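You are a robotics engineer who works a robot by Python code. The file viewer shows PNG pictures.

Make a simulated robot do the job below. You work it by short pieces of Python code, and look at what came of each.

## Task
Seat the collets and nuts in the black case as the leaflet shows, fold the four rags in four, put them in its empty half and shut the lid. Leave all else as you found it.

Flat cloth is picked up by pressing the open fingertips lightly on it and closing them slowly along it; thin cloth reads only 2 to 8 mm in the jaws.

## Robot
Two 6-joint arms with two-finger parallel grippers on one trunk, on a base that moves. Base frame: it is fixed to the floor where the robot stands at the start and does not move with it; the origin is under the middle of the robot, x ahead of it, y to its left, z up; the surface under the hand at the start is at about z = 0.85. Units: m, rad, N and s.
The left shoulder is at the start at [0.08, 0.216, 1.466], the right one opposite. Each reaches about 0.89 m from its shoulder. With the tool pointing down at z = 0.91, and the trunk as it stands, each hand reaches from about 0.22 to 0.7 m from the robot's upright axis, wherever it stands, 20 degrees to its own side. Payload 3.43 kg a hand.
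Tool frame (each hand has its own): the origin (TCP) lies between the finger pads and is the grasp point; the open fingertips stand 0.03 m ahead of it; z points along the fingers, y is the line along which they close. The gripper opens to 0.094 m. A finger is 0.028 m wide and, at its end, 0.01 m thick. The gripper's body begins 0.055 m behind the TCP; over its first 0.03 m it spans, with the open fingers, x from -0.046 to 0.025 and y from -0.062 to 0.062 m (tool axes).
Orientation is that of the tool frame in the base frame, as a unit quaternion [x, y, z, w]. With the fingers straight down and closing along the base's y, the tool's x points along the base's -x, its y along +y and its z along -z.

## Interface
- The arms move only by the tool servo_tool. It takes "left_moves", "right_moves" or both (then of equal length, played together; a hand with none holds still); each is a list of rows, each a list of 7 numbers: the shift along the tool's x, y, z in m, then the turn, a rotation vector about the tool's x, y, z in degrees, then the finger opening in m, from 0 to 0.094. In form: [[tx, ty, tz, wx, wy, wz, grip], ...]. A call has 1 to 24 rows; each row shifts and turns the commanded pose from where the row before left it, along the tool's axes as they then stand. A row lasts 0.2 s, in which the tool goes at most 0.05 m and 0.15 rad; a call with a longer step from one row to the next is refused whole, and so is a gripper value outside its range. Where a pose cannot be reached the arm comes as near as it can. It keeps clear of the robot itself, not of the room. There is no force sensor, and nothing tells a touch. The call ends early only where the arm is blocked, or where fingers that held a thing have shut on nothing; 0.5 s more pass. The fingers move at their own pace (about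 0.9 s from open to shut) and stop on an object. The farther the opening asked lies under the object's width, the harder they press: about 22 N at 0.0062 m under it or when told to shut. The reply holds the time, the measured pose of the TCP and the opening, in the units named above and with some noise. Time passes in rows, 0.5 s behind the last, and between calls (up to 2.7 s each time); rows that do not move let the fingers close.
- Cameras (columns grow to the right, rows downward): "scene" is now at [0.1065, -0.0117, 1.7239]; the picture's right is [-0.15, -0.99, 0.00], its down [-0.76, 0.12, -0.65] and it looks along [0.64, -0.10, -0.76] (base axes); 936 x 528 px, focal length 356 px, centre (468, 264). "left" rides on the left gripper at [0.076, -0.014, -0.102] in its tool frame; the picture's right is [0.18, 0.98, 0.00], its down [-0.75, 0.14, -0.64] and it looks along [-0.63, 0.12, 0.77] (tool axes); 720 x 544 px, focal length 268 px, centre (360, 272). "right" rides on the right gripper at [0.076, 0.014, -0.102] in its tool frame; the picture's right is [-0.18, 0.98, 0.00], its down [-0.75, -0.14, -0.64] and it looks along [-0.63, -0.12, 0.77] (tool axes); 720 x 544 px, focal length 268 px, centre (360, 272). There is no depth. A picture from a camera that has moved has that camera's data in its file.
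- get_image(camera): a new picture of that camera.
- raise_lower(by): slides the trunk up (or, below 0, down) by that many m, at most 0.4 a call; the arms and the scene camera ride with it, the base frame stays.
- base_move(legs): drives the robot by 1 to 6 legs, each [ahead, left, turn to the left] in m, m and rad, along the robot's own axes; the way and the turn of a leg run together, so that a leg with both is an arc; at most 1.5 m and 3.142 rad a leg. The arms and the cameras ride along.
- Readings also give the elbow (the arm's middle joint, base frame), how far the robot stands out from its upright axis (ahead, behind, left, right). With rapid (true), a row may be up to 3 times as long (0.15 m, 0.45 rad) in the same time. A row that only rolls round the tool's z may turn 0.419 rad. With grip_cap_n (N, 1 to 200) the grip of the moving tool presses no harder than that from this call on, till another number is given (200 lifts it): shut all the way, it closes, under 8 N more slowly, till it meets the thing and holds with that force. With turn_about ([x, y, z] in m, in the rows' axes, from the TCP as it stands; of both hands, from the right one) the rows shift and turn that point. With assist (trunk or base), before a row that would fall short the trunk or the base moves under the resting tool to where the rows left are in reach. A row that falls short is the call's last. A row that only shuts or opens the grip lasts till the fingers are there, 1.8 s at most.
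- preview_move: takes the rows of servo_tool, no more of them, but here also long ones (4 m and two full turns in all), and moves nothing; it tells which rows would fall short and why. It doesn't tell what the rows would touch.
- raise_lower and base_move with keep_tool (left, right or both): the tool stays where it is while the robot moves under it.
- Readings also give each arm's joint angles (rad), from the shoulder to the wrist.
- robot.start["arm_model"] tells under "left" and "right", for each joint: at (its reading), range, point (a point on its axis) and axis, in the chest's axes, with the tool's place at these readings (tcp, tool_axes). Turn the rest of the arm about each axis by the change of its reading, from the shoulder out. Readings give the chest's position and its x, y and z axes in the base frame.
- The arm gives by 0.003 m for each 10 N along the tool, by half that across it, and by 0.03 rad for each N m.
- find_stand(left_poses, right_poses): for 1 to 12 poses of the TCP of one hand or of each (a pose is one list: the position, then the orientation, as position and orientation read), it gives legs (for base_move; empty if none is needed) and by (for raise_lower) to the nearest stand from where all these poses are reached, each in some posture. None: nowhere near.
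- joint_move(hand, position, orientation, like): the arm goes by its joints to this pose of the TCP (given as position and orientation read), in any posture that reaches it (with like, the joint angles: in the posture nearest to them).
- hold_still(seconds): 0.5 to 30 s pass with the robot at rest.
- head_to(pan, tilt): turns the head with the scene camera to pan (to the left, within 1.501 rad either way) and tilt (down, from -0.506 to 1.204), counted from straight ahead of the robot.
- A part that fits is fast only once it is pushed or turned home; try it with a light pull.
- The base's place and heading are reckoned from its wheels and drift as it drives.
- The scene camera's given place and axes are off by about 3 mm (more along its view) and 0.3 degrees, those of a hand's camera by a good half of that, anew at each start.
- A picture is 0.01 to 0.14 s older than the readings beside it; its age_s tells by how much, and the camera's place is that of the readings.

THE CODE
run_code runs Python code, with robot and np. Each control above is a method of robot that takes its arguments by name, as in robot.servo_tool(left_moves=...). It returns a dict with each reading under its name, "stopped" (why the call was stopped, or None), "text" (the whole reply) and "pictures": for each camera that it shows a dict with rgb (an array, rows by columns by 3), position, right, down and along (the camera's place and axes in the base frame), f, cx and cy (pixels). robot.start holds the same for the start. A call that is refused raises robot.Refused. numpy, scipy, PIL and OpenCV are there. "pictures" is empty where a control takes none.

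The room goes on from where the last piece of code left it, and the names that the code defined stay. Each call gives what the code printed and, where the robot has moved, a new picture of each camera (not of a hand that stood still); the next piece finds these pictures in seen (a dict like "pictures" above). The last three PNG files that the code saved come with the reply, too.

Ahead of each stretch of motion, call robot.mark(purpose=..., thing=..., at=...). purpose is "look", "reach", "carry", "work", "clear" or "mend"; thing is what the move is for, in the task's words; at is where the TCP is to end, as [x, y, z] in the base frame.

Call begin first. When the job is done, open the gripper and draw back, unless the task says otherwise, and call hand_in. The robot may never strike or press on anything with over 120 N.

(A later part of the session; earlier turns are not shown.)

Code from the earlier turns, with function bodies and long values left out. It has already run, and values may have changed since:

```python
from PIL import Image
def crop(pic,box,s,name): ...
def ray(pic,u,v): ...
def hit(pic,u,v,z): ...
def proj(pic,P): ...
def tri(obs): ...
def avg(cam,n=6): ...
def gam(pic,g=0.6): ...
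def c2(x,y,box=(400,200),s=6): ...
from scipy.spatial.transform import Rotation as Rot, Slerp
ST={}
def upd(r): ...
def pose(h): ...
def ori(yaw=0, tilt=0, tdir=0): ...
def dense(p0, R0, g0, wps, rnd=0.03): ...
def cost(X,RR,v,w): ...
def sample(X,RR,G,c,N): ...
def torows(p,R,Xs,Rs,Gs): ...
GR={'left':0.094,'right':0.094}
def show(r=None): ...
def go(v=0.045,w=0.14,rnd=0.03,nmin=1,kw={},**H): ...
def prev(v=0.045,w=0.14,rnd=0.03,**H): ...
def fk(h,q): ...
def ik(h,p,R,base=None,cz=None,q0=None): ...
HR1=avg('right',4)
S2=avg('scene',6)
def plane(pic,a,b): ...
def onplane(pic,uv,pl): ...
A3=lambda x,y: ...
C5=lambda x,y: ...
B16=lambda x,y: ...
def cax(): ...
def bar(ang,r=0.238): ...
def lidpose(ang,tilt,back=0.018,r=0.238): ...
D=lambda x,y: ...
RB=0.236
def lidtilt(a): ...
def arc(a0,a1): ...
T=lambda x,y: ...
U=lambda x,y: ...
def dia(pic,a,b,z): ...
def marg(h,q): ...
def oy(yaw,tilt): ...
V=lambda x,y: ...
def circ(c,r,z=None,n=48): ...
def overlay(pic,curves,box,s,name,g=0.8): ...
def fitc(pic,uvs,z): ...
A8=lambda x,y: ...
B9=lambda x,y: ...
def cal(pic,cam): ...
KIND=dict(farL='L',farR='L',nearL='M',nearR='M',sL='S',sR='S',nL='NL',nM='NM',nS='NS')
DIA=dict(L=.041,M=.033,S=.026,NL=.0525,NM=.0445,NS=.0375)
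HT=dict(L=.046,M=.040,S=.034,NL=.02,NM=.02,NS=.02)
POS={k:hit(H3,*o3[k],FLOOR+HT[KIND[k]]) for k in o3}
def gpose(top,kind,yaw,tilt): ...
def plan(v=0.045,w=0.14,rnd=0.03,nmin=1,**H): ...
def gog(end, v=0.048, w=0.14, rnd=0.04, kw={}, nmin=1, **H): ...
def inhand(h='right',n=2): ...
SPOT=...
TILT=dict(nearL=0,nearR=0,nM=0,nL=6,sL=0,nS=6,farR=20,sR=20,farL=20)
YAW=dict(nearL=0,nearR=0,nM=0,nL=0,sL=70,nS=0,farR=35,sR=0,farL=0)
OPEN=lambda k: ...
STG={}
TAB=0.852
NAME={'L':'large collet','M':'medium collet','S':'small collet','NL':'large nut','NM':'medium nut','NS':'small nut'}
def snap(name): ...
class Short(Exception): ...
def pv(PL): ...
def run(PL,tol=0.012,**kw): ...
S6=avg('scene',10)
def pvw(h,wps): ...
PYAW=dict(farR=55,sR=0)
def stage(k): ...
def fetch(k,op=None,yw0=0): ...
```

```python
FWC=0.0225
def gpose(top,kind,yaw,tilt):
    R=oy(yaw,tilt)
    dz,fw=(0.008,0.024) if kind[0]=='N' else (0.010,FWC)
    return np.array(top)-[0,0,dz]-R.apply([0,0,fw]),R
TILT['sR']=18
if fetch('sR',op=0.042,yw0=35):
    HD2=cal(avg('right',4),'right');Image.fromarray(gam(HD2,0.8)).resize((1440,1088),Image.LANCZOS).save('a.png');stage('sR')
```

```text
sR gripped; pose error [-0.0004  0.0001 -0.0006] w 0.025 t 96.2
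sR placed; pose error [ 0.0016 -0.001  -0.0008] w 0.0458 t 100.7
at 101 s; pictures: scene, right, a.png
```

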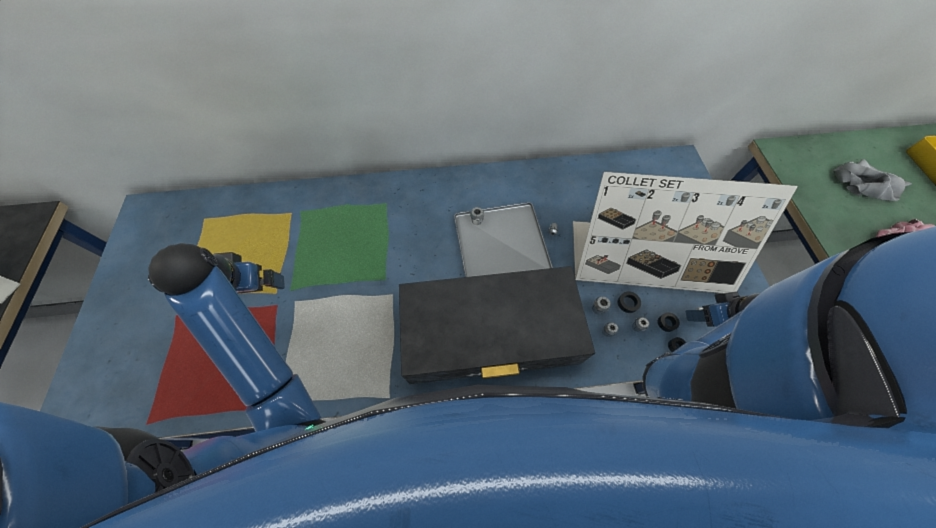

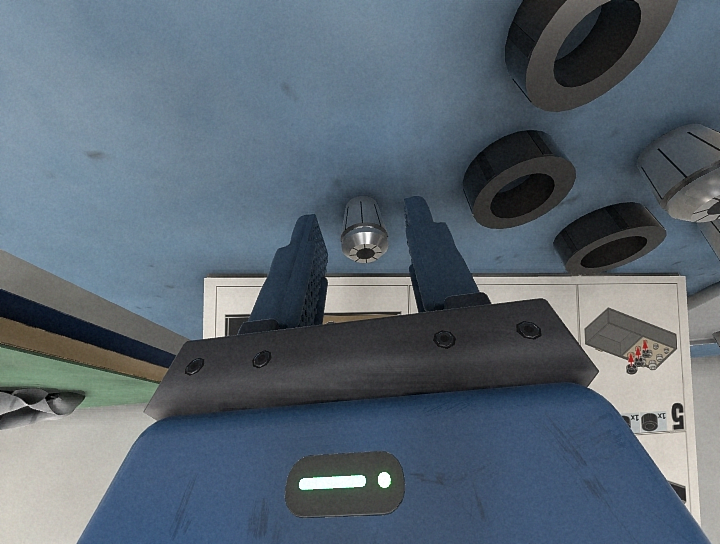

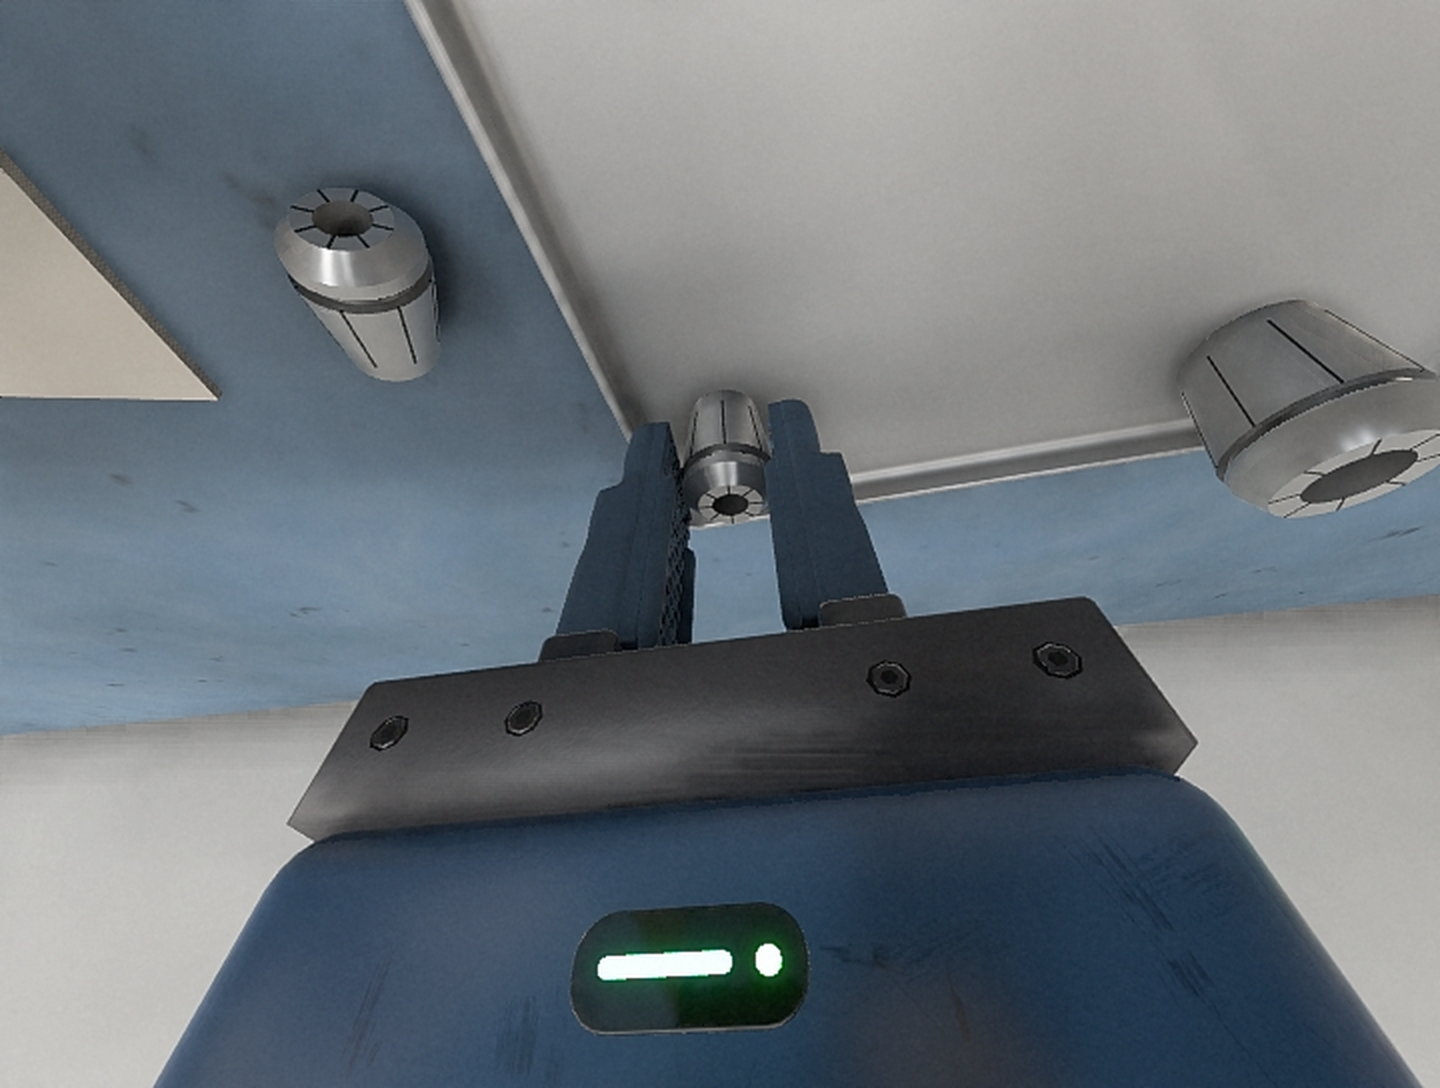

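```python
def circ3(c,ax,r,n=48):
    ax=np.array(ax)/np.linalg.norm(ax);u=np.cross(ax,[0,0,1.]) if abs(ax[2])<0.9 else np.cross(ax,[1.,0,0]);u/=np.linalg.norm(u);v=np.cross(ax,u);t=np.linspace(0,2*np.pi,n)[:,None]
    return np.array(c)+r*(np.cos(t)*u+np.sin(t)*v)
top=hit(HD2,171.3,109,0.8665);print(top)
for yw in(-10,-20,-25,-30):
    a=np.radians(yw);ax=np.array([np.cos(a)*.99,np.sin(a)*.99,-.14]);print(yw,proj(HD2,top+ax*0.034),proj(HD2,top+ax*0.034+[0.001,0,0.0095]))
yw=-22;a=np.radians(yw);ax=np.array([np.cos(a)*.99,np.sin(a)*.99,-.14])
overlay(HD2,[circ3(top,ax,0.0085),circ3(top+ax*0.008,ax,0.013),circ3(top+ax*0.034,ax,0.0095)],(110,70,250,210),7,'a.png')
def tipose(G,yaw,tilt,fw=0.024): R=oy(yaw,tilt);return np.array(G)-R.apply([0,0,fw]),R
for G,yw_ in[((0.44,-0.64,0.876),150),((0.44,-0.64,0.876),-210),((0.43,-0.425,0.876),120),((0.43,-0.60,0.876),135),((0.58,-0.1,0.99),-120)]:
    P_,R_=tipose(G,yw_,-57)
    for q0 in([1,0,0,1.2,1,-1.5,-2],[1,0,0,1.2,-1,-1.5,2]):
        q,e,pts=ik('right',P_,R_,q0=q0);print(G,yw_,q.round(2),round(e,4),'elbow',pts[3],'wrist',pts[5])
```

```text
[ 0.7896 -0.2789  0.8665]
-10 [216.2655 176.8708] [212.8528 191.882 ]
-20 [203.5099 176.4548] [199.6482 191.5206]
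-25 [196.7961 175.5779] [192.6864 190.6871]
-30 [189.8788 174.2501] [185.5042 189.4132]
(0.44, -0.64, 0.876) 150 [ 1.58  0.16  0.    1.04 -2.03  0.95 -1.63] 0.0 elbow [ 0.2775 -0.2606  1.1489] wrist [ 0.2737 -0.5439  1.0007]
(0.44, -0.64, 0.876) 150 [ 1.58  0.16  0.    1.04  1.11 -0.96  1.51] 0.0 elbow [ 0.2775 -0.2606  1.1489] wrist [ 0.2737 -0.5439  1.0008]
(0.44, -0.64, 0.876) -210 [ 1.58  0.16  0.    1.04 -2.03  0.95 -1.63] 0.0 elbow [ 0.2775 -0.2606  1.1489] wrist [ 0.2737 -0.5439  1.0007]
(0.44, -0.64, 0.876) -210 [ 1.58  0.16  0.    1.04  1.11 -0.96  1.51] 0.0 elbow [ 0.2775 -0.2606  1.1489] wrist [ 0.2737 -0.5439  1.0008]
(0.43, -0.425, 0.876) 120 [ 1.03 -0.56  0.    1.67 -0.13 -0.12 -3.  ] 0.0003 elbow [ 0.1959 -0.0279  1.1737] wrist [ 0.3344 -0.2584  1.0007]
(0.43, -0.425, 0.876) 120 [ 1.06 -0.56  0.    1.67  0.13 -0.12  3.  ] 0.0018 elbow [ 0.1997 -0.0257  1.1737] wrist [ 0.3318 -0.2598  1.0006]
(0.43, -0.6, 0.876) 135 [ 1.18 -0.15  0.    1.31 -0.33 -0.08 -3.  ] 0.0806 elbow [ 0.2722 -0.15    1.1367] wrist [ 0.3783 -0.4052  0.9759]
(0.43, -0.6, 0.876) 135 [ 1.52 -0.08  0.    1.32  1.05 -0.7   1.75] 0.0 elbow [ 0.2792 -0.175   1.1365] wrist [ 0.2943 -0.4642  1.0008]
(0.58, -0.1, 0.99) -120 [ 0.46 -0.35  0.    1.93  0.99 -1.52  1.62] 0.0 elbow [ 0.1983 -0.1263  1.1475] wrist [ 0.4839 -0.2663  1.1148]
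(0.58, -0.1, 0.99) -120 [ 0.46 -0.35  0.    1.93  0.99 -1.52  1.62] 0.0 elbow [ 0.1983 -0.1263  1.1475] wrist [ 0.4839 -0.2663  1.1148]
at 101 s; pictures: a.png
```

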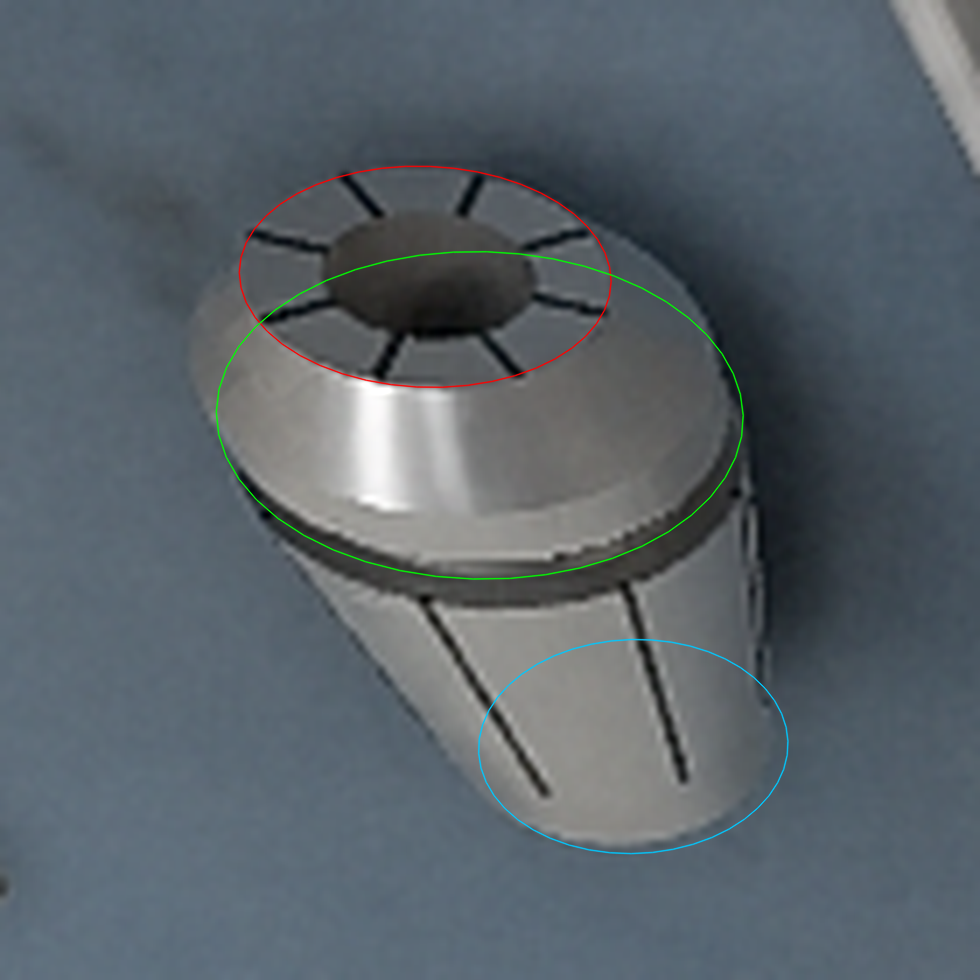

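```python
yw=-23;a=np.radians(yw);ax=np.array([np.cos(a)*.99,np.sin(a)*.99,-.14]);G=top+ax*0.009
Pg,Rg=tipose(G,yw,24,0.0245)
Pp,Rp=tipose((0.44,-0.64,TAB+0.025),-210,-58,0.0245)
P,R=pose('right')
WA=[(P+[0,0,0.07],R),([0.58,-0.42,1.025],oy(0,12),0.04),([0.74,-0.22,1.03],oy(-15,18)),(Pg+[0,0,0.06],Rg,0.038)]
WB=[(Pg+[0,0,0.08],Rg),([0.74,-0.22,1.04],oy(-45,15)),([0.57,-0.35,1.04],oy(-115,-5)),([0.48,-0.55,1.0],oy(-178,-38)),(Pp+[0,0,0.06],Rp),(Pp,Rp,None,0.005)]
print(Pg,Pp);print(pvw('right',WA+[(Pg,Rg)]+WB))
c=HR1['position'];print(proj(S2,c),np.linalg.norm(c-S2['position']))
overlay(S2,[c,np.array([c,c-HR1['along']*0.025])],(530,80,650,210),8,'a.png',0.6)
```

```text
[ 0.7886 -0.2785  0.8876] [ 0.422  -0.6296  0.89  ]
right hand would fall short: row 8 (row 8: joint 5 at its end (1 is at the shoulder); short by 0.016 m and 0.087 rad; another posture of the arm reaches the last pose; with assist the robot looks for a place from which the rows are in reach)
[604.5433 152.348 ] 0.7990019837271994
at 101 s; pictures: scene, a.png
```

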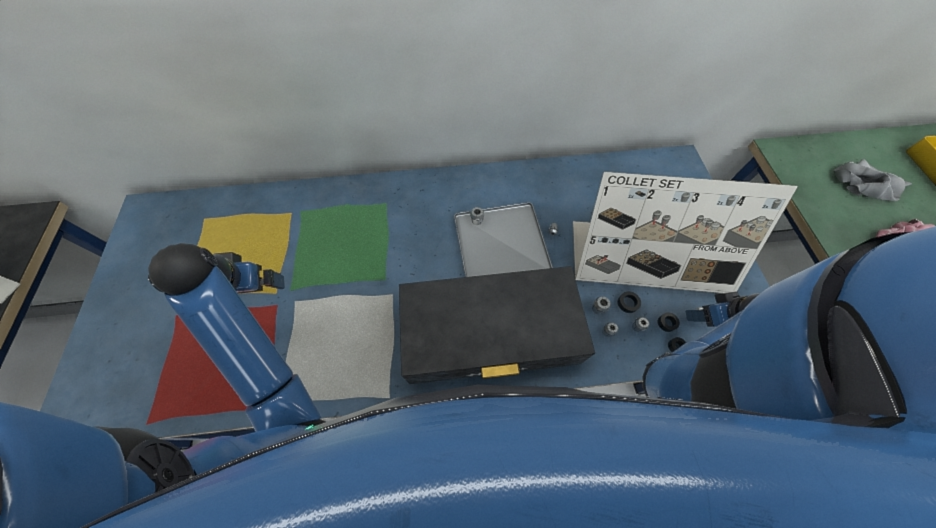

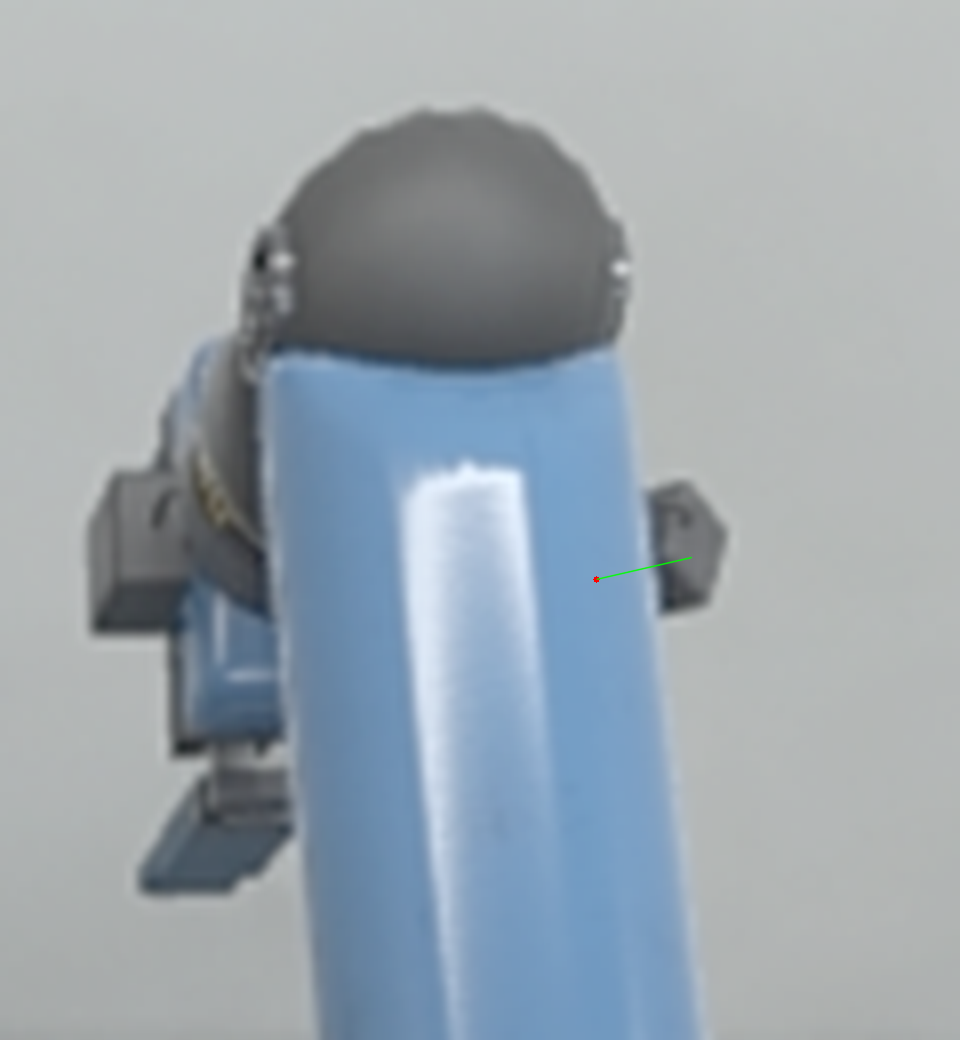

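```python
Pg,Rg=tipose(G,yw,22,0.0245)
Pp,Rp=tipose((0.44,-0.64,TAB+0.025),-210,-60,0.0245)
WA=[(P+[0,0,0.07],R),([0.58,-0.42,1.025],oy(0,12),0.04),([0.74,-0.22,1.03],oy(-15,18)),(Pg+[0,0,0.06],Rg,0.038)]
WB=[(Pg+[0,0,0.08],Rg),([0.74,-0.22,1.04],oy(-45,18)),([0.60,-0.39,1.04],ori(-120,25,-30)),([0.48,-0.57,1.0],ori(-185,48,-30)),(Pp+[0,0,0.06],Rp),(Pp,Rp,None,0.005)]
t=pvw('right',WA+[(Pg,Rg)]+WB);print(t)
if 'short' not in t:
    robot.mark(purpose="mend",thing="dropped small collet",at=list(map(float,Pg)))
    gog({'right':0.0},right=WA+[(Pg,Rg,None,0.005)],rnd=0.06);show();snap('a.png')
```

```text
every row is in reach
left [0.6395 0.4302 1.0947] z [ 0.323  0.116 -0.939] y [-0.021  0.993  0.116] w 0.094 q [0.449, 0.014, 0.0, 2.155, 0.038, -1.82, -0.433]
right [ 0.7897 -0.2791  0.8901] z [ 0.349 -0.144 -0.926] y [0.394 0.919 0.006] w 0.025 q [0.188, 0.284, 0.0, 1.14, -0.089, -1.045, 0.246]
t 105.2 base [0.1989, 0.0499, -0.0] chest [0.2001, 0.0499, 1.5005] stopped None
at 105 s; pictures: scene, right, a.png
```

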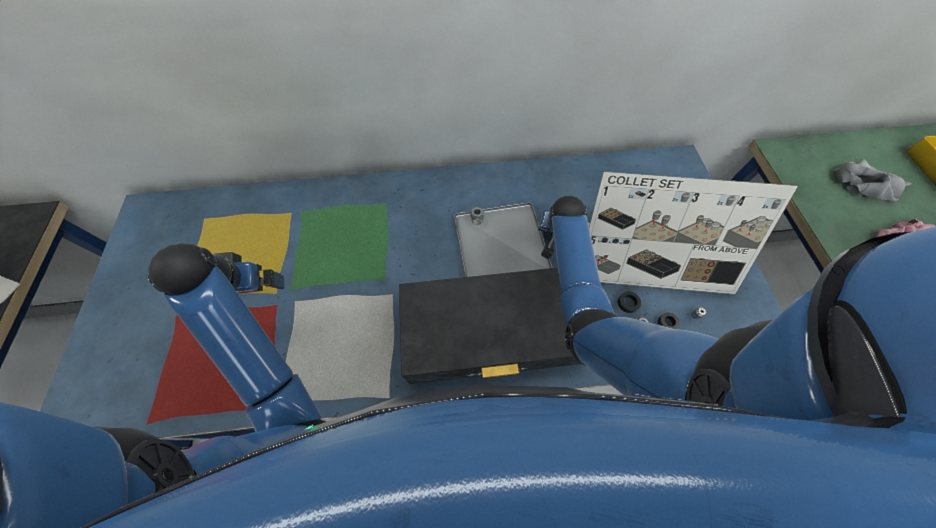

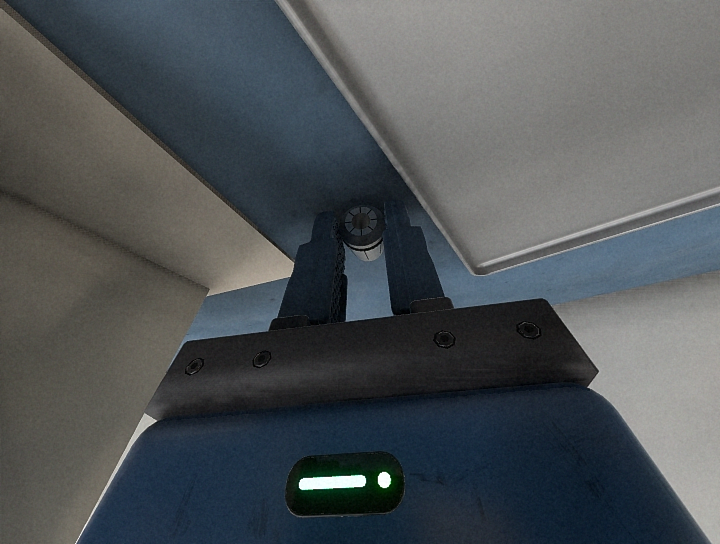

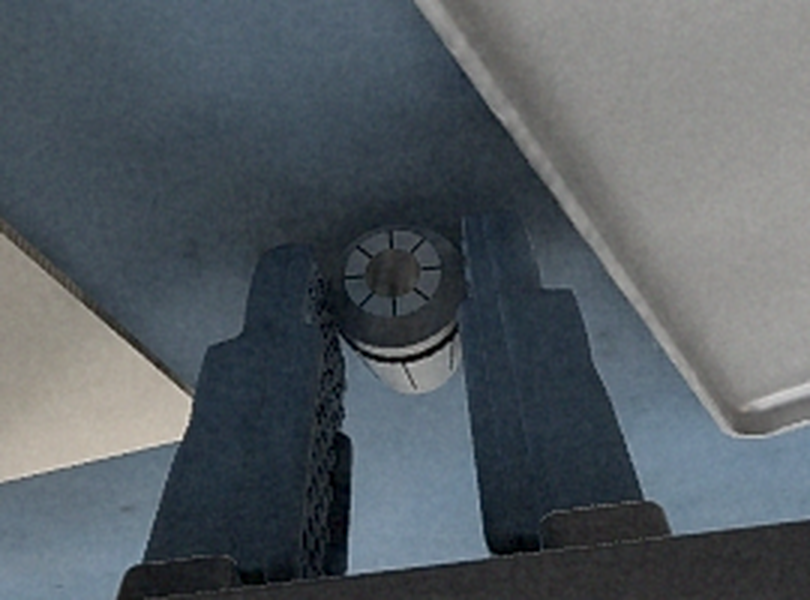

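```python
P,R=pose('right');Gt=R.inv().apply(G-P);axt=R.inv().apply(ax);print(Gt,axt,Rp.apply(axt))
Pp=np.array([0.44,-0.64,TAB+0.025])-Rp.apply(Gt)
WB=[(P+[0,0,0.08],R),([0.74,-0.22,1.04],oy(-45,18)),([0.60,-0.39,1.04],ori(-120,25,-30)),([0.48,-0.57,1.0],ori(-185,48,-30)),(Pp+[0,0,0.06],Rp),(Pp+[0,0,0.008],Rp,None,0.008)]
robot.mark(purpose="mend",thing="dropped small collet",at=list(map(float,Pp)))
go(right=WB,rnd=0.06,w=0.148);show()
Hx=cal(avg('right',3),'right');P,R=pose('right');g=P+R.apply(Gt);a_=R.apply(axt)
overlay(Hx,[circ3(g-a_*0.009,a_,0.0085),circ3(g-a_*0.002,a_,0.013),circ3(g+a_*0.025,a_,0.0095)],(300,170,440,310),7,'a.png')
```

```text
[0.0013 0.     0.0263] [-0.8638  0.003   0.5035] [ 0.0021 -0.0047 -0.9998]
left [0.6394 0.4301 1.0948] z [ 0.323  0.116 -0.939] y [-0.021  0.993  0.116] w 0.094 q [0.449, 0.014, 0.0, 2.155, 0.038, -1.82, -0.433]
right [ 0.4207 -0.6287  0.8977] z [ 0.751 -0.433 -0.499] y [-0.497 -0.868  0.006] w 0.025 q [1.606, 0.15, 0.0, 1.058, 1.175, -0.979, 1.456]
t 111.8 base [0.1989, 0.0499, -0.0] chest [0.2, 0.0497, 1.5005] stopped None
at 112 s; pictures: scene, right, a.png
```

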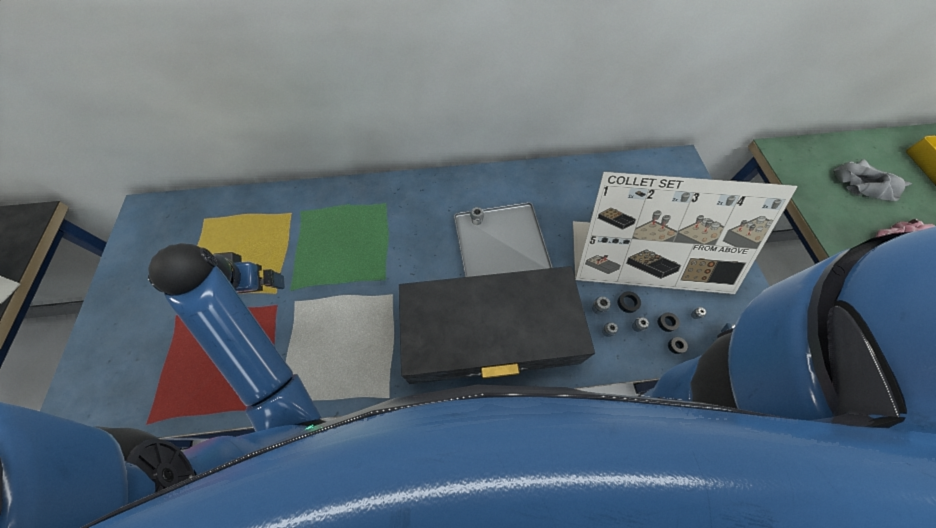

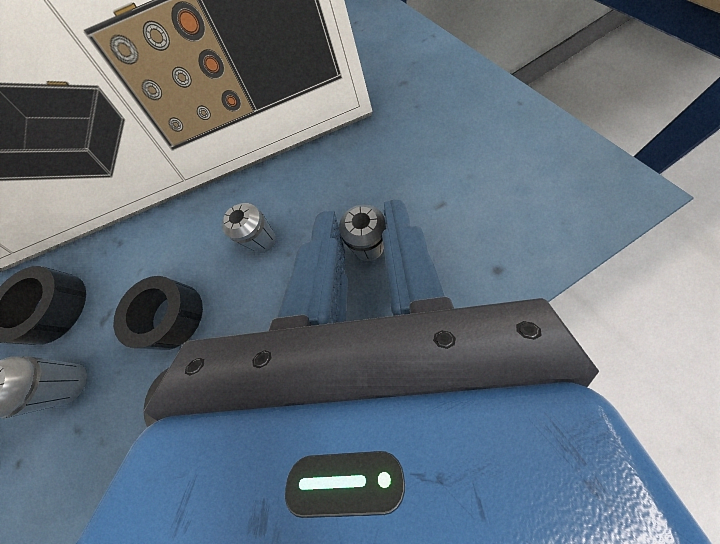

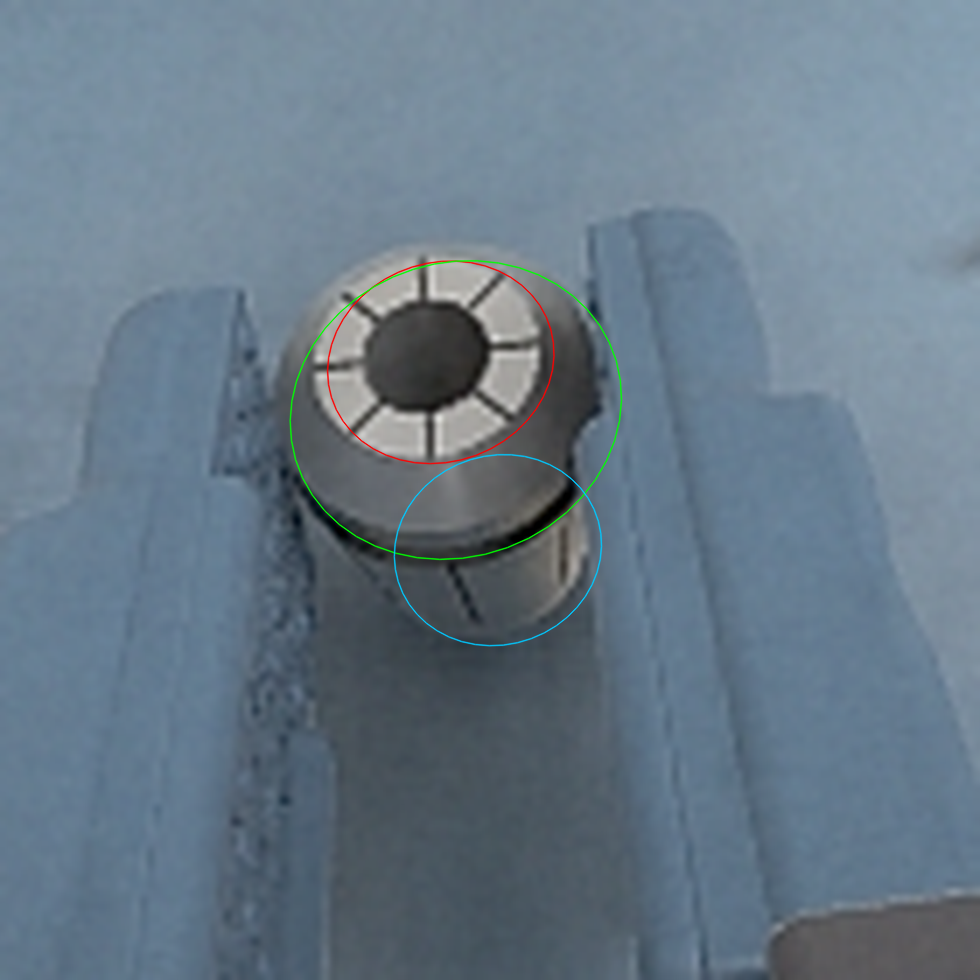

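```python
gog({'right':0.044},right=[(Pp+[0,0,-0.0005],Rp,None,0.004)]);show()
Hx=snap('a.png');STG['sL']=np.array([0.44,-0.64,TAB+0.034])
print(proj(Hx,STG['sL']))
```

```text
left [0.6394 0.4301 1.0947] z [ 0.323  0.116 -0.939] y [-0.021  0.993  0.116] w 0.094 q [0.449, 0.014, 0.0, 2.155, 0.038, -1.82, -0.433]
right [ 0.4199 -0.6277  0.8883] z [ 0.747 -0.436 -0.501] y [-0.505 -0.863 -0.001] w 0.044 q [1.607, 0.161, 0.0, 1.011, 1.194, -0.963, 1.428]
t 112.6 base [0.1989, 0.0499, -0.0] chest [0.2001, 0.0498, 1.5005] stopped None
[363.0446 220.2358]
at 113 s; pictures: scene, right, a.png
```

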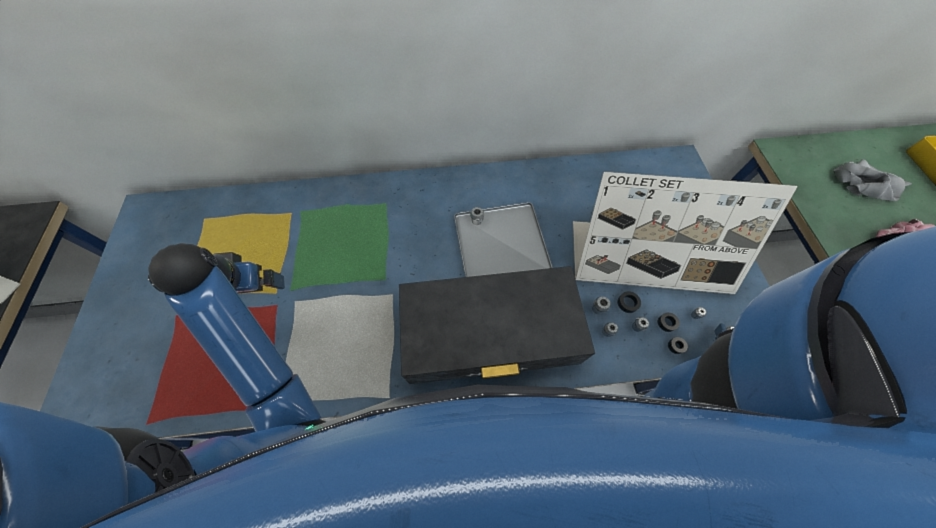

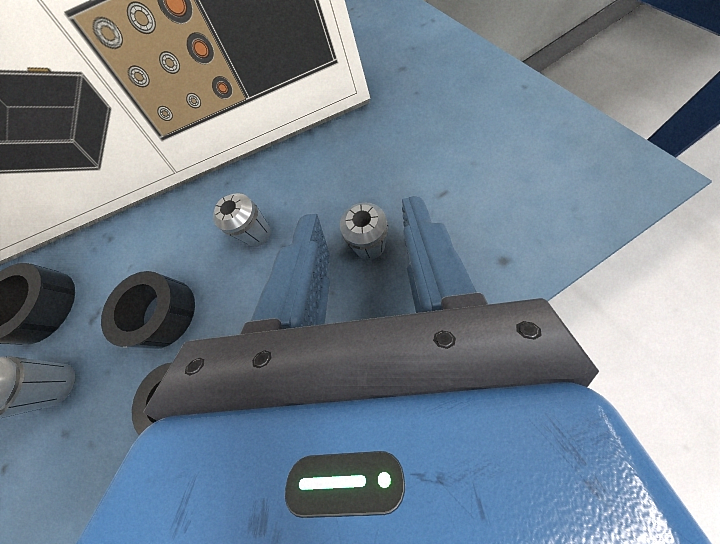

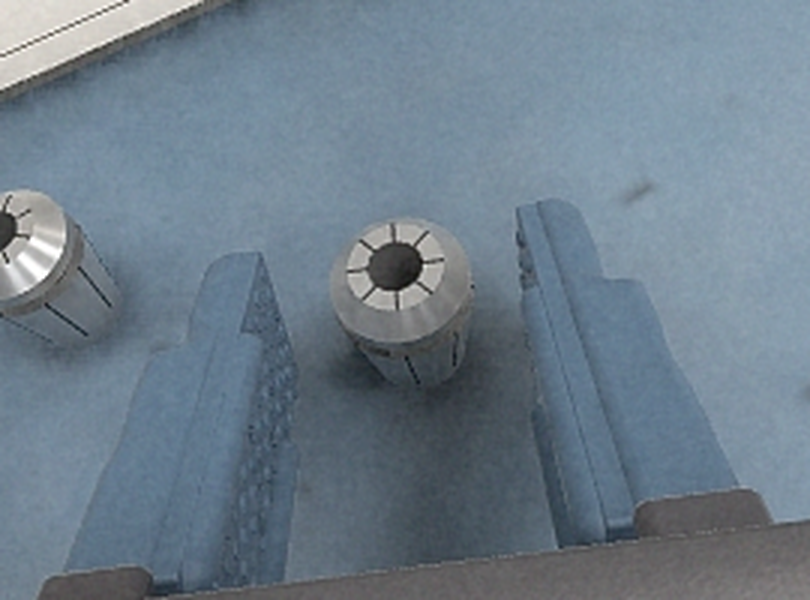

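```python
STG['sL']=hit(Hx,*c2(396,266,(230,130),3),TAB+0.034);print(STG['sL'])
P,R=pose('right');Pg,Rg=gpose(POS['farL'],'L',0,20)
robot.mark(purpose="reach",thing="large collet",at=list(map(float,Pg)))
W=[(P+[-0.012,0.007,0.07],R),([0.49,-0.56,1.0],ori(-182,46,-30)),([0.61,-0.38,1.03],ori(-118,25,-25),0.061),([0.76,-0.15,1.03],ori(-35,20,0)),(Pg+[0,0,0.06],Rg),(Pg,Rg,None,0.006)]
gog({'right':0.0},right=W,rnd=0.06,w=0.148);show();print(pose('right')[0]-Pg);snap('a.png')
for tl in(0,15,30):
    print(tl,pvw('left',[([0.5,0.1,1.07],oy(0,max(tl,15)))]+[lidpose(a,max(tl,t),0.019,RB) for a,t in[(6,0),(30,30),(50,40),(70,38),(90,30),(111,22)]]))
```

```text
[ 0.4411 -0.6401  0.886 ]
left [0.6396 0.4302 1.0947] z [ 0.323  0.116 -0.939] y [-0.021  0.993  0.116] w 0.094 q [0.449, 0.014, 0.0, 2.155, 0.038, -1.82, -0.433]
right [ 0.8633 -0.0735  0.9159] z [ 0.348  0.    -0.937] y [0. 1. 0.] w 0.0398 q [-0.178, 0.532, 0.0, 0.84, -0.073, -1.023, 0.206]
t 120.5 base [0.1989, 0.0499, -0.0] chest [0.2003, 0.0499, 1.5005] stopped None
[-0.0012  0.0002  0.0028]
0 left hand would fall short: row 2, 3, 4, 5, 6, 7 (row 2: the arm would meet the robot's body; short by 0.075 m and 0.105 rad; the last pose is in reach with the trunk moved by -0.05 m; with assist the robot looks for a place from which the rows are in reach)
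15 left hand would fall short: row 2, 3, 4, 5, 6, 7 (row 2: the arm would meet the robot's body; short by 0.102 m and 0.017 rad; the last pose is in reach with the trunk moved by -0.05 m; with assist the robot looks for a place from which the rows are in reach)
30 left hand would fall short: row 2, 3, 4, 5, 6, 7 (row 2: the arm would meet the robot's body; short by 0.164 m and 0.035 rad; the last pose is in reach with the trunk moved by -0.05 m; with assist the robot looks for a place from which the rows are in reach)
at 121 s; pictures: scene, right, a.png
```

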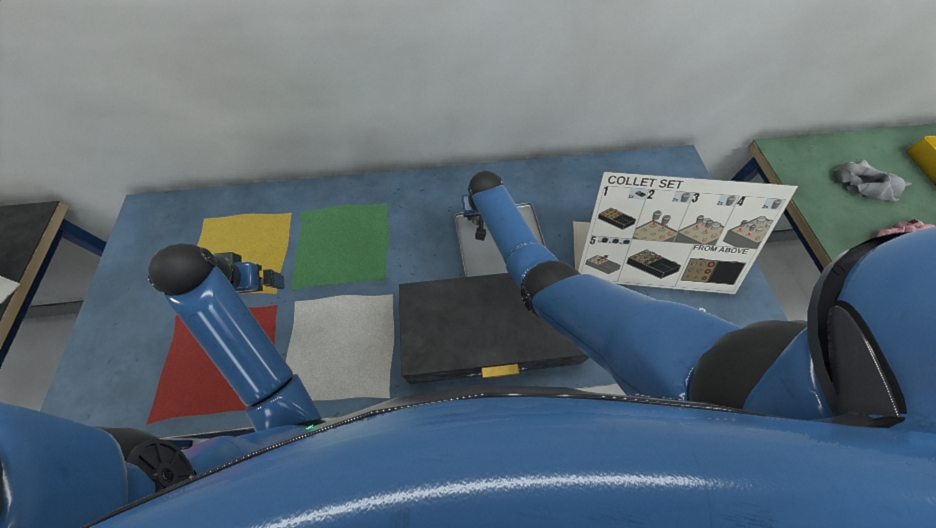

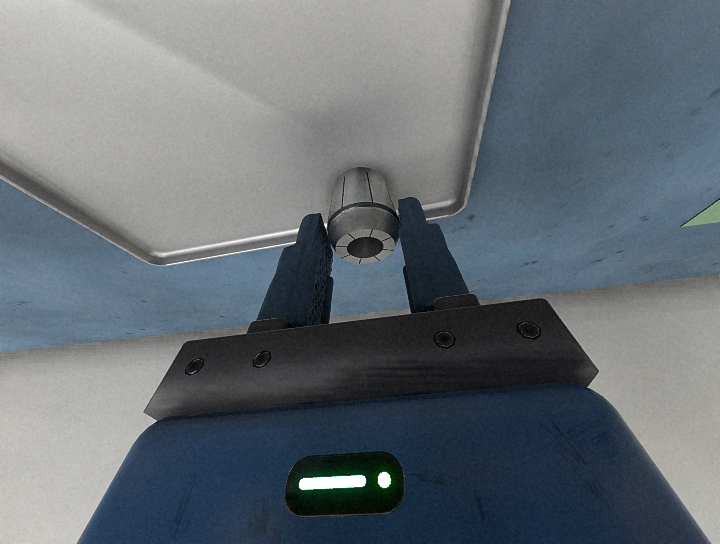

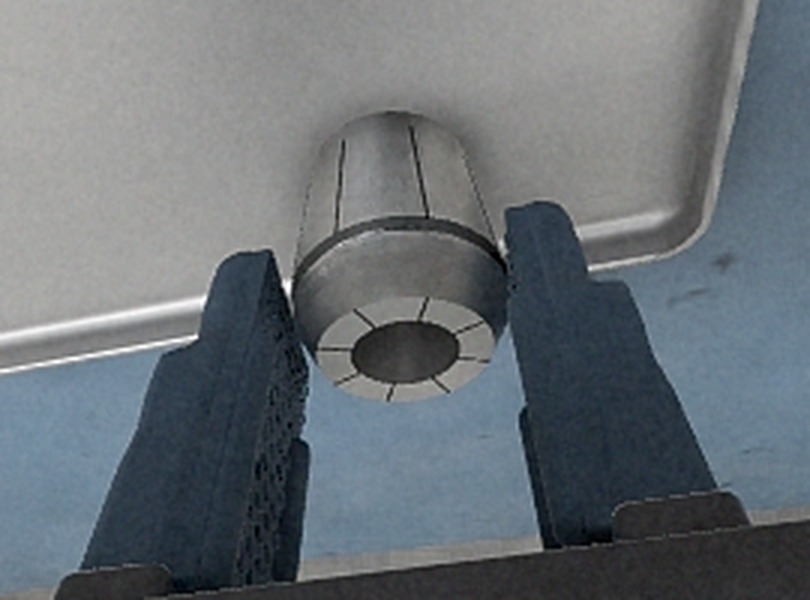

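```python
P,R=pose('right');TOPT=R.inv().apply(POS['farL']-P);AXT=R.inv().apply([0,0,-1]);print(TOPT,AXT)
def pq(P,R): return [*map(float,P),*map(float,R.as_quat())]
LP=[pq(*lidpose(a,t,0.019,RB)) for a,t in[(6,25),(30,36),(50,42),(70,38),(90,30),(111,22)]]
RP=[pq(*gpose(STG['sL'],'S',-45,8)),pq(*gpose(STG['nearL'],'M',0,8)),pq([0.60,0.114,0.967],oy(0,20)),pq([0.60,0.114,1.03],oy(0,20)),pq([0.475,0.12,1.02],oy(0,8)),pq([0.475,-0.012,1.02],oy(0,8))]
print(robot.find_stand(left_poses=LP)['text']);print(robot.find_stand(left_poses=LP,right_poses=RP)['text'])
for b in[(0.05,-0.02,0),(0.03,-0.03,0),(0.05,-0.06,0)]:
    for h,L in(('left',LP),('right',RP)):
        o=[]
        for x in L:
            q,e,pts=ik(h,x[:3],Rot.from_quat(x[3:]),base=b,q0=[0,.4,0,1.4,0,-1.8,0]);o.append(round(float(marg(h,q) if e<1e-3 else -e),2))
        print(b,h,o)
```

```text
[-0.0035 -0.0002  0.0161] [0.3485 0.     0.9373]
legs: [[-0.075, -0.15, 0.0]]
by: 0.0
legs: [[-0.15, -0.075, 0.0]]
by: 0.0
(0.05, -0.02, 0) left [0.53, 0.45, 0.41, 0.31, 0.25, 0.35]
(0.05, -0.02, 0) right [0.7, 0.55, 0.66, 0.53, 0.26, 0.19]
(0.03, -0.03, 0) left [0.55, 0.47, 0.43, 0.33, 0.27, 0.39]
(0.03, -0.03, 0) right [0.69, 0.56, 0.51, 0.58, 0.29, 0.21]
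(0.05, -0.06, 0) left [0.57, 0.38, 0.33, 0.31, 0.23, 0.32]
(0.05, -0.06, 0) right [0.65, 0.56, 0.46, 0.58, 0.3, 0.2]
at 121 s; pictures: scene
```

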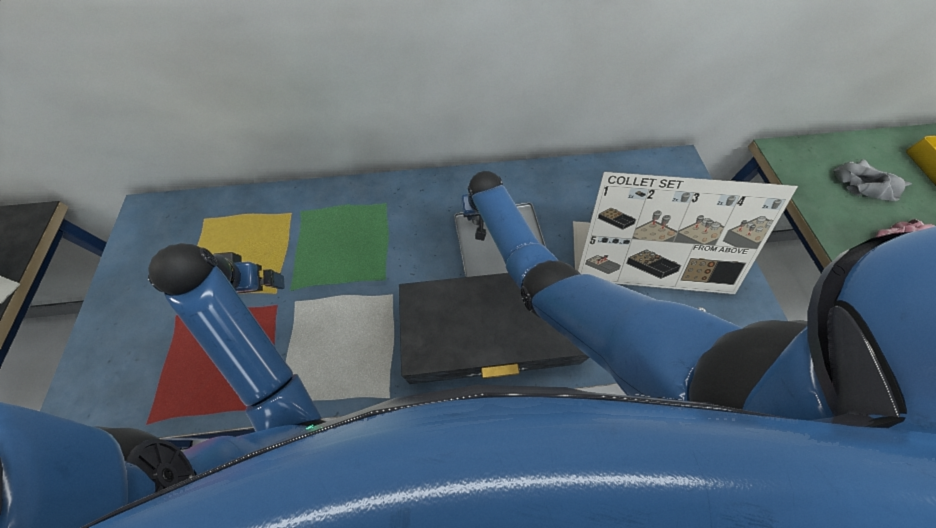

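```python
# estimate of the commanded pose (rows are relative to it), filtered over the readings
CMD={}
def creset(h=None):
    for k in([h] if h else('left','right')):
        p,R=pose(k);CMD[k]=[p,R,np.diag([0.0012**2]*3+[0.005**2]*3)]
def cstep(h,p,R,measure=True):
    p0,R0,C=CMD[h];d=p-p0;F=np.eye(6);F[:3,3:]=-np.array([[0,-d[2],d[1]],[d[2],0,-d[0]],[-d[1],d[0],0]])
    C=F@C@F.T+np.diag([0.0002**2]*3+[0.0003**2]*3)
    if measure:
        pm,Rm=pose(h);y=np.concatenate([pm-p,(Rm*R.inv()).as_rotvec()])
        K=C@np.linalg.inv(C+np.diag([0.0006**2]*3+[0.005**2]*3));x=K@y;C=(np.eye(6)-K)@C
        p=p+x[:3];R=Rot.from_rotvec(x[3:])*R
    CMD[h]=[p,R,C]
def cpose(h): return CMD[h][0].copy(),CMD[h][1]
def plan(v=0.045,w=0.14,rnd=0.03,nmin=1,**H):
    D={};N=nmin
    for h,wps in H.items():
        p,R=cpose(h);X,RR,G=dense(p,R,GR[h],wps,rnd)
        s=np.concatenate([[0],np.cumsum(np.linalg.norm(np.diff(X,axis=0),axis=1))]);vv=np.full(len(X),v)
        for i,wp in enumerate(wps):
            if len(wp)>3 and wp[3] is not None: vv=np.minimum(vv,np.sqrt(wp[3]**2+0.022*np.abs(s-s[(i+1)*60])))
        vv=np.minimum(vv,np.sqrt(0.012**2+0.03*s))
        c=cost(X,RR,0.5*(vv[1:]+vv[:-1]),w);D[h]=(p,R,X,RR,G,c);N=max(N,int(np.ceil(c[-1])))
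    return {h:(d[0],d[1],*sample(*d[2:],N)) for h,d in D.items()}
def run(PL,tol=0.012,contact=False,**kw):
    t=pv(PL)
    if 'every row is in reach' not in t or 'short' in t: raise Short('preview: '+t)
    rows={h:torows(*d) for h,d in PL.items()};N=len(next(iter(rows.values())))
    nc=int(np.ceil(N/24));per=int(np.ceil(N/nc))
    for i in range(0,N,per):
        r=upd(robot.servo_tool(**{h+'_moves':x[i:i+per] for h,x in rows.items()},**kw));j=min(i+per,N)-1
        for h,d in PL.items():
            e=np.linalg.norm(pose(h)[0]-d[2][j])
            if r['stopped'] or e>tol: print(r['text']);creset();raise Short(f'{h} off by {e:.3f}; {r["stopped"]}')
            GR[h]=rows[h][j][6]
    for h,d in PL.items(): cstep(h,d[2][-1],d[3][-1],not contact)
    return r
creset();show();print(GR)
P,R=cpose('right')
robot.mark(purpose="carry",thing="large collet",at=[0.55,-0.385,1.05])
go(right=[(P+[0,0,0.07],None),([0.76,-0.2,1.05],oy(10,20)),([0.68,-0.30,1.05],oy(20,20))],rnd=0.06)
upd(robot.base_move(legs=[[-0.15,-0.075,0.0]]));creset();show()
```

```text
left [0.6396 0.4302 1.0947] z [ 0.323  0.116 -0.939] y [-0.021  0.993  0.116] w 0.094 q [0.449, 0.014, 0.0, 2.155, 0.038, -1.82, -0.433]
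right [ 0.8633 -0.0735  0.9159] z [ 0.348  0.    -0.937] y [0. 1. 0.] w 0.0398 q [-0.178, 0.532, 0.0, 0.84, -0.073, -1.023, 0.206]
t 120.5 base [0.1989, 0.0499, -0.0] chest [0.2003, 0.0499, 1.5005] stopped None
{'left': 0.094, 'right': 0.0}
left [0.4927 0.3566 1.093 ] z [ 0.323  0.114 -0.94 ] y [-0.017  0.993  0.115] w 0.094 q [0.449, 0.014, 0.0, 2.155, 0.038, -1.82, -0.433]
right [ 0.5314 -0.3747  1.0489] z [ 0.317  0.117 -0.941] y [-0.338  0.941  0.003] w 0.0398 q [0.445, 0.086, 0.0, 1.92, 0.253, -1.752, -0.716]
t 124.7 base [0.0495, -0.0221, -0.005] chest [0.0531, -0.0218, 1.5005] stopped None
at 125 s; pictures: scene, right, left
```

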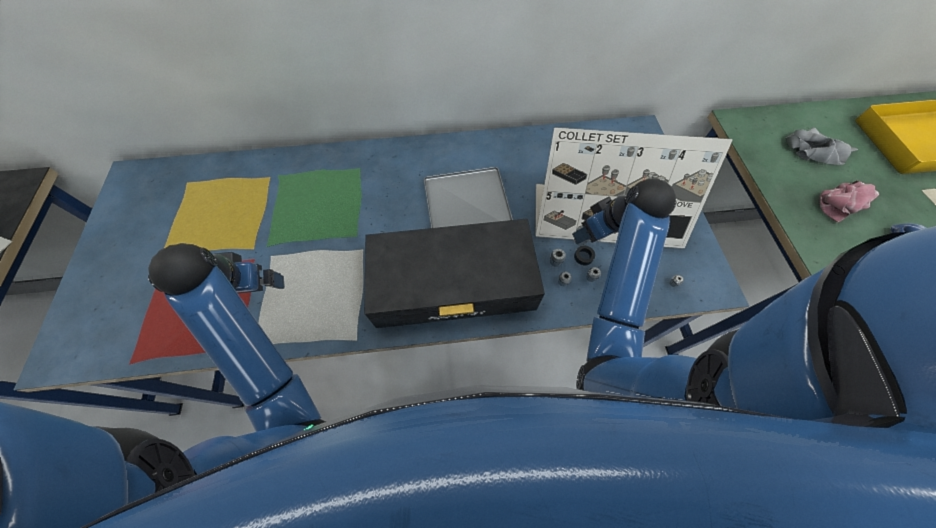

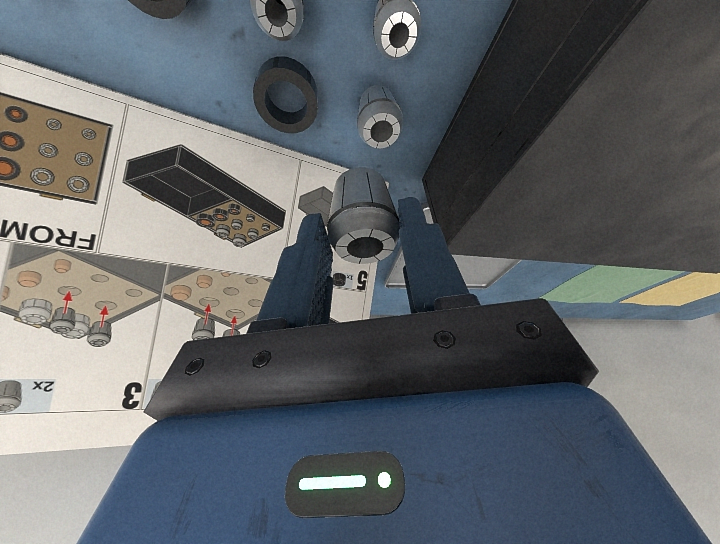

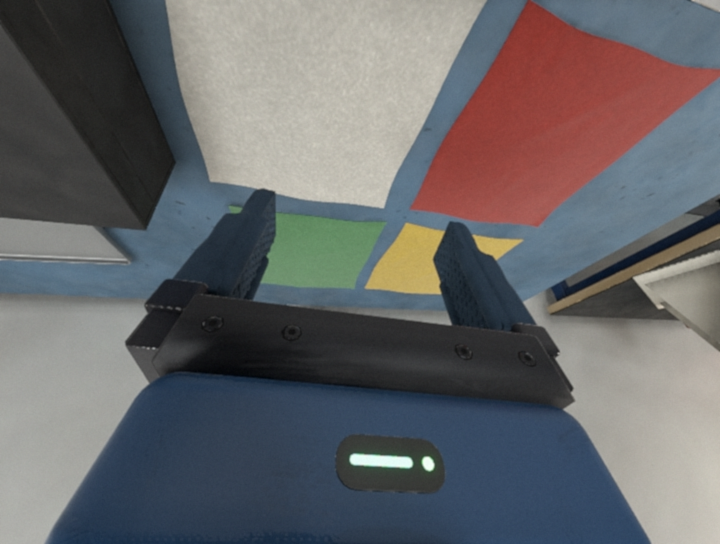

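```python
def lidtilt(a): return np.interp(a,[6,30,50,70,90,111],[30,38,42,38,30,22])
Ppre,Rpre=lidpose(6.4,30,0.07,RB)
robot.mark(purpose="reach",thing="lid tab",at=list(map(float,lidpose(6.4,30,0.019,RB)[0])))
go(left=[([0.43,0.10,1.07],oy(0,25)),(Ppre,Rpre,None,0.01)],rnd=0.08);show()
HLx=avg('left',4);P,R=pose('left')
pts=[P+R.apply([0.014*sx,0.0485*sy,0.03]) for sx in(1,-1) for sy in(-1,1)]
ex,ey=cax()
overlay(HLx,pts+[np.array([bar(6.4,RB)+ey*0.04,bar(6.4,RB)-ey*0.04])],(230,130,500,300),4.5,'a.png',0.7)
```

```text
left [ 0.3745 -0.0458  1.0221] z [ 0.502 -0.017 -0.865] y [0.035 0.999 0.001] w 0.094 q [-1.021, -0.211, 0.0, 2.091, -0.433, -1.573, 0.92]
right [ 0.5282 -0.3761  1.0497] z [ 0.32   0.118 -0.94 ] y [-0.339  0.941  0.003] w 0.0398 q [0.445, 0.086, 0.0, 1.92, 0.253, -1.752, -0.716]
t 127.6 base [0.0491, -0.0222, -0.005] chest [0.0489, -0.0236, 1.5005] stopped None
at 128 s; pictures: scene, right, left, a.png
```

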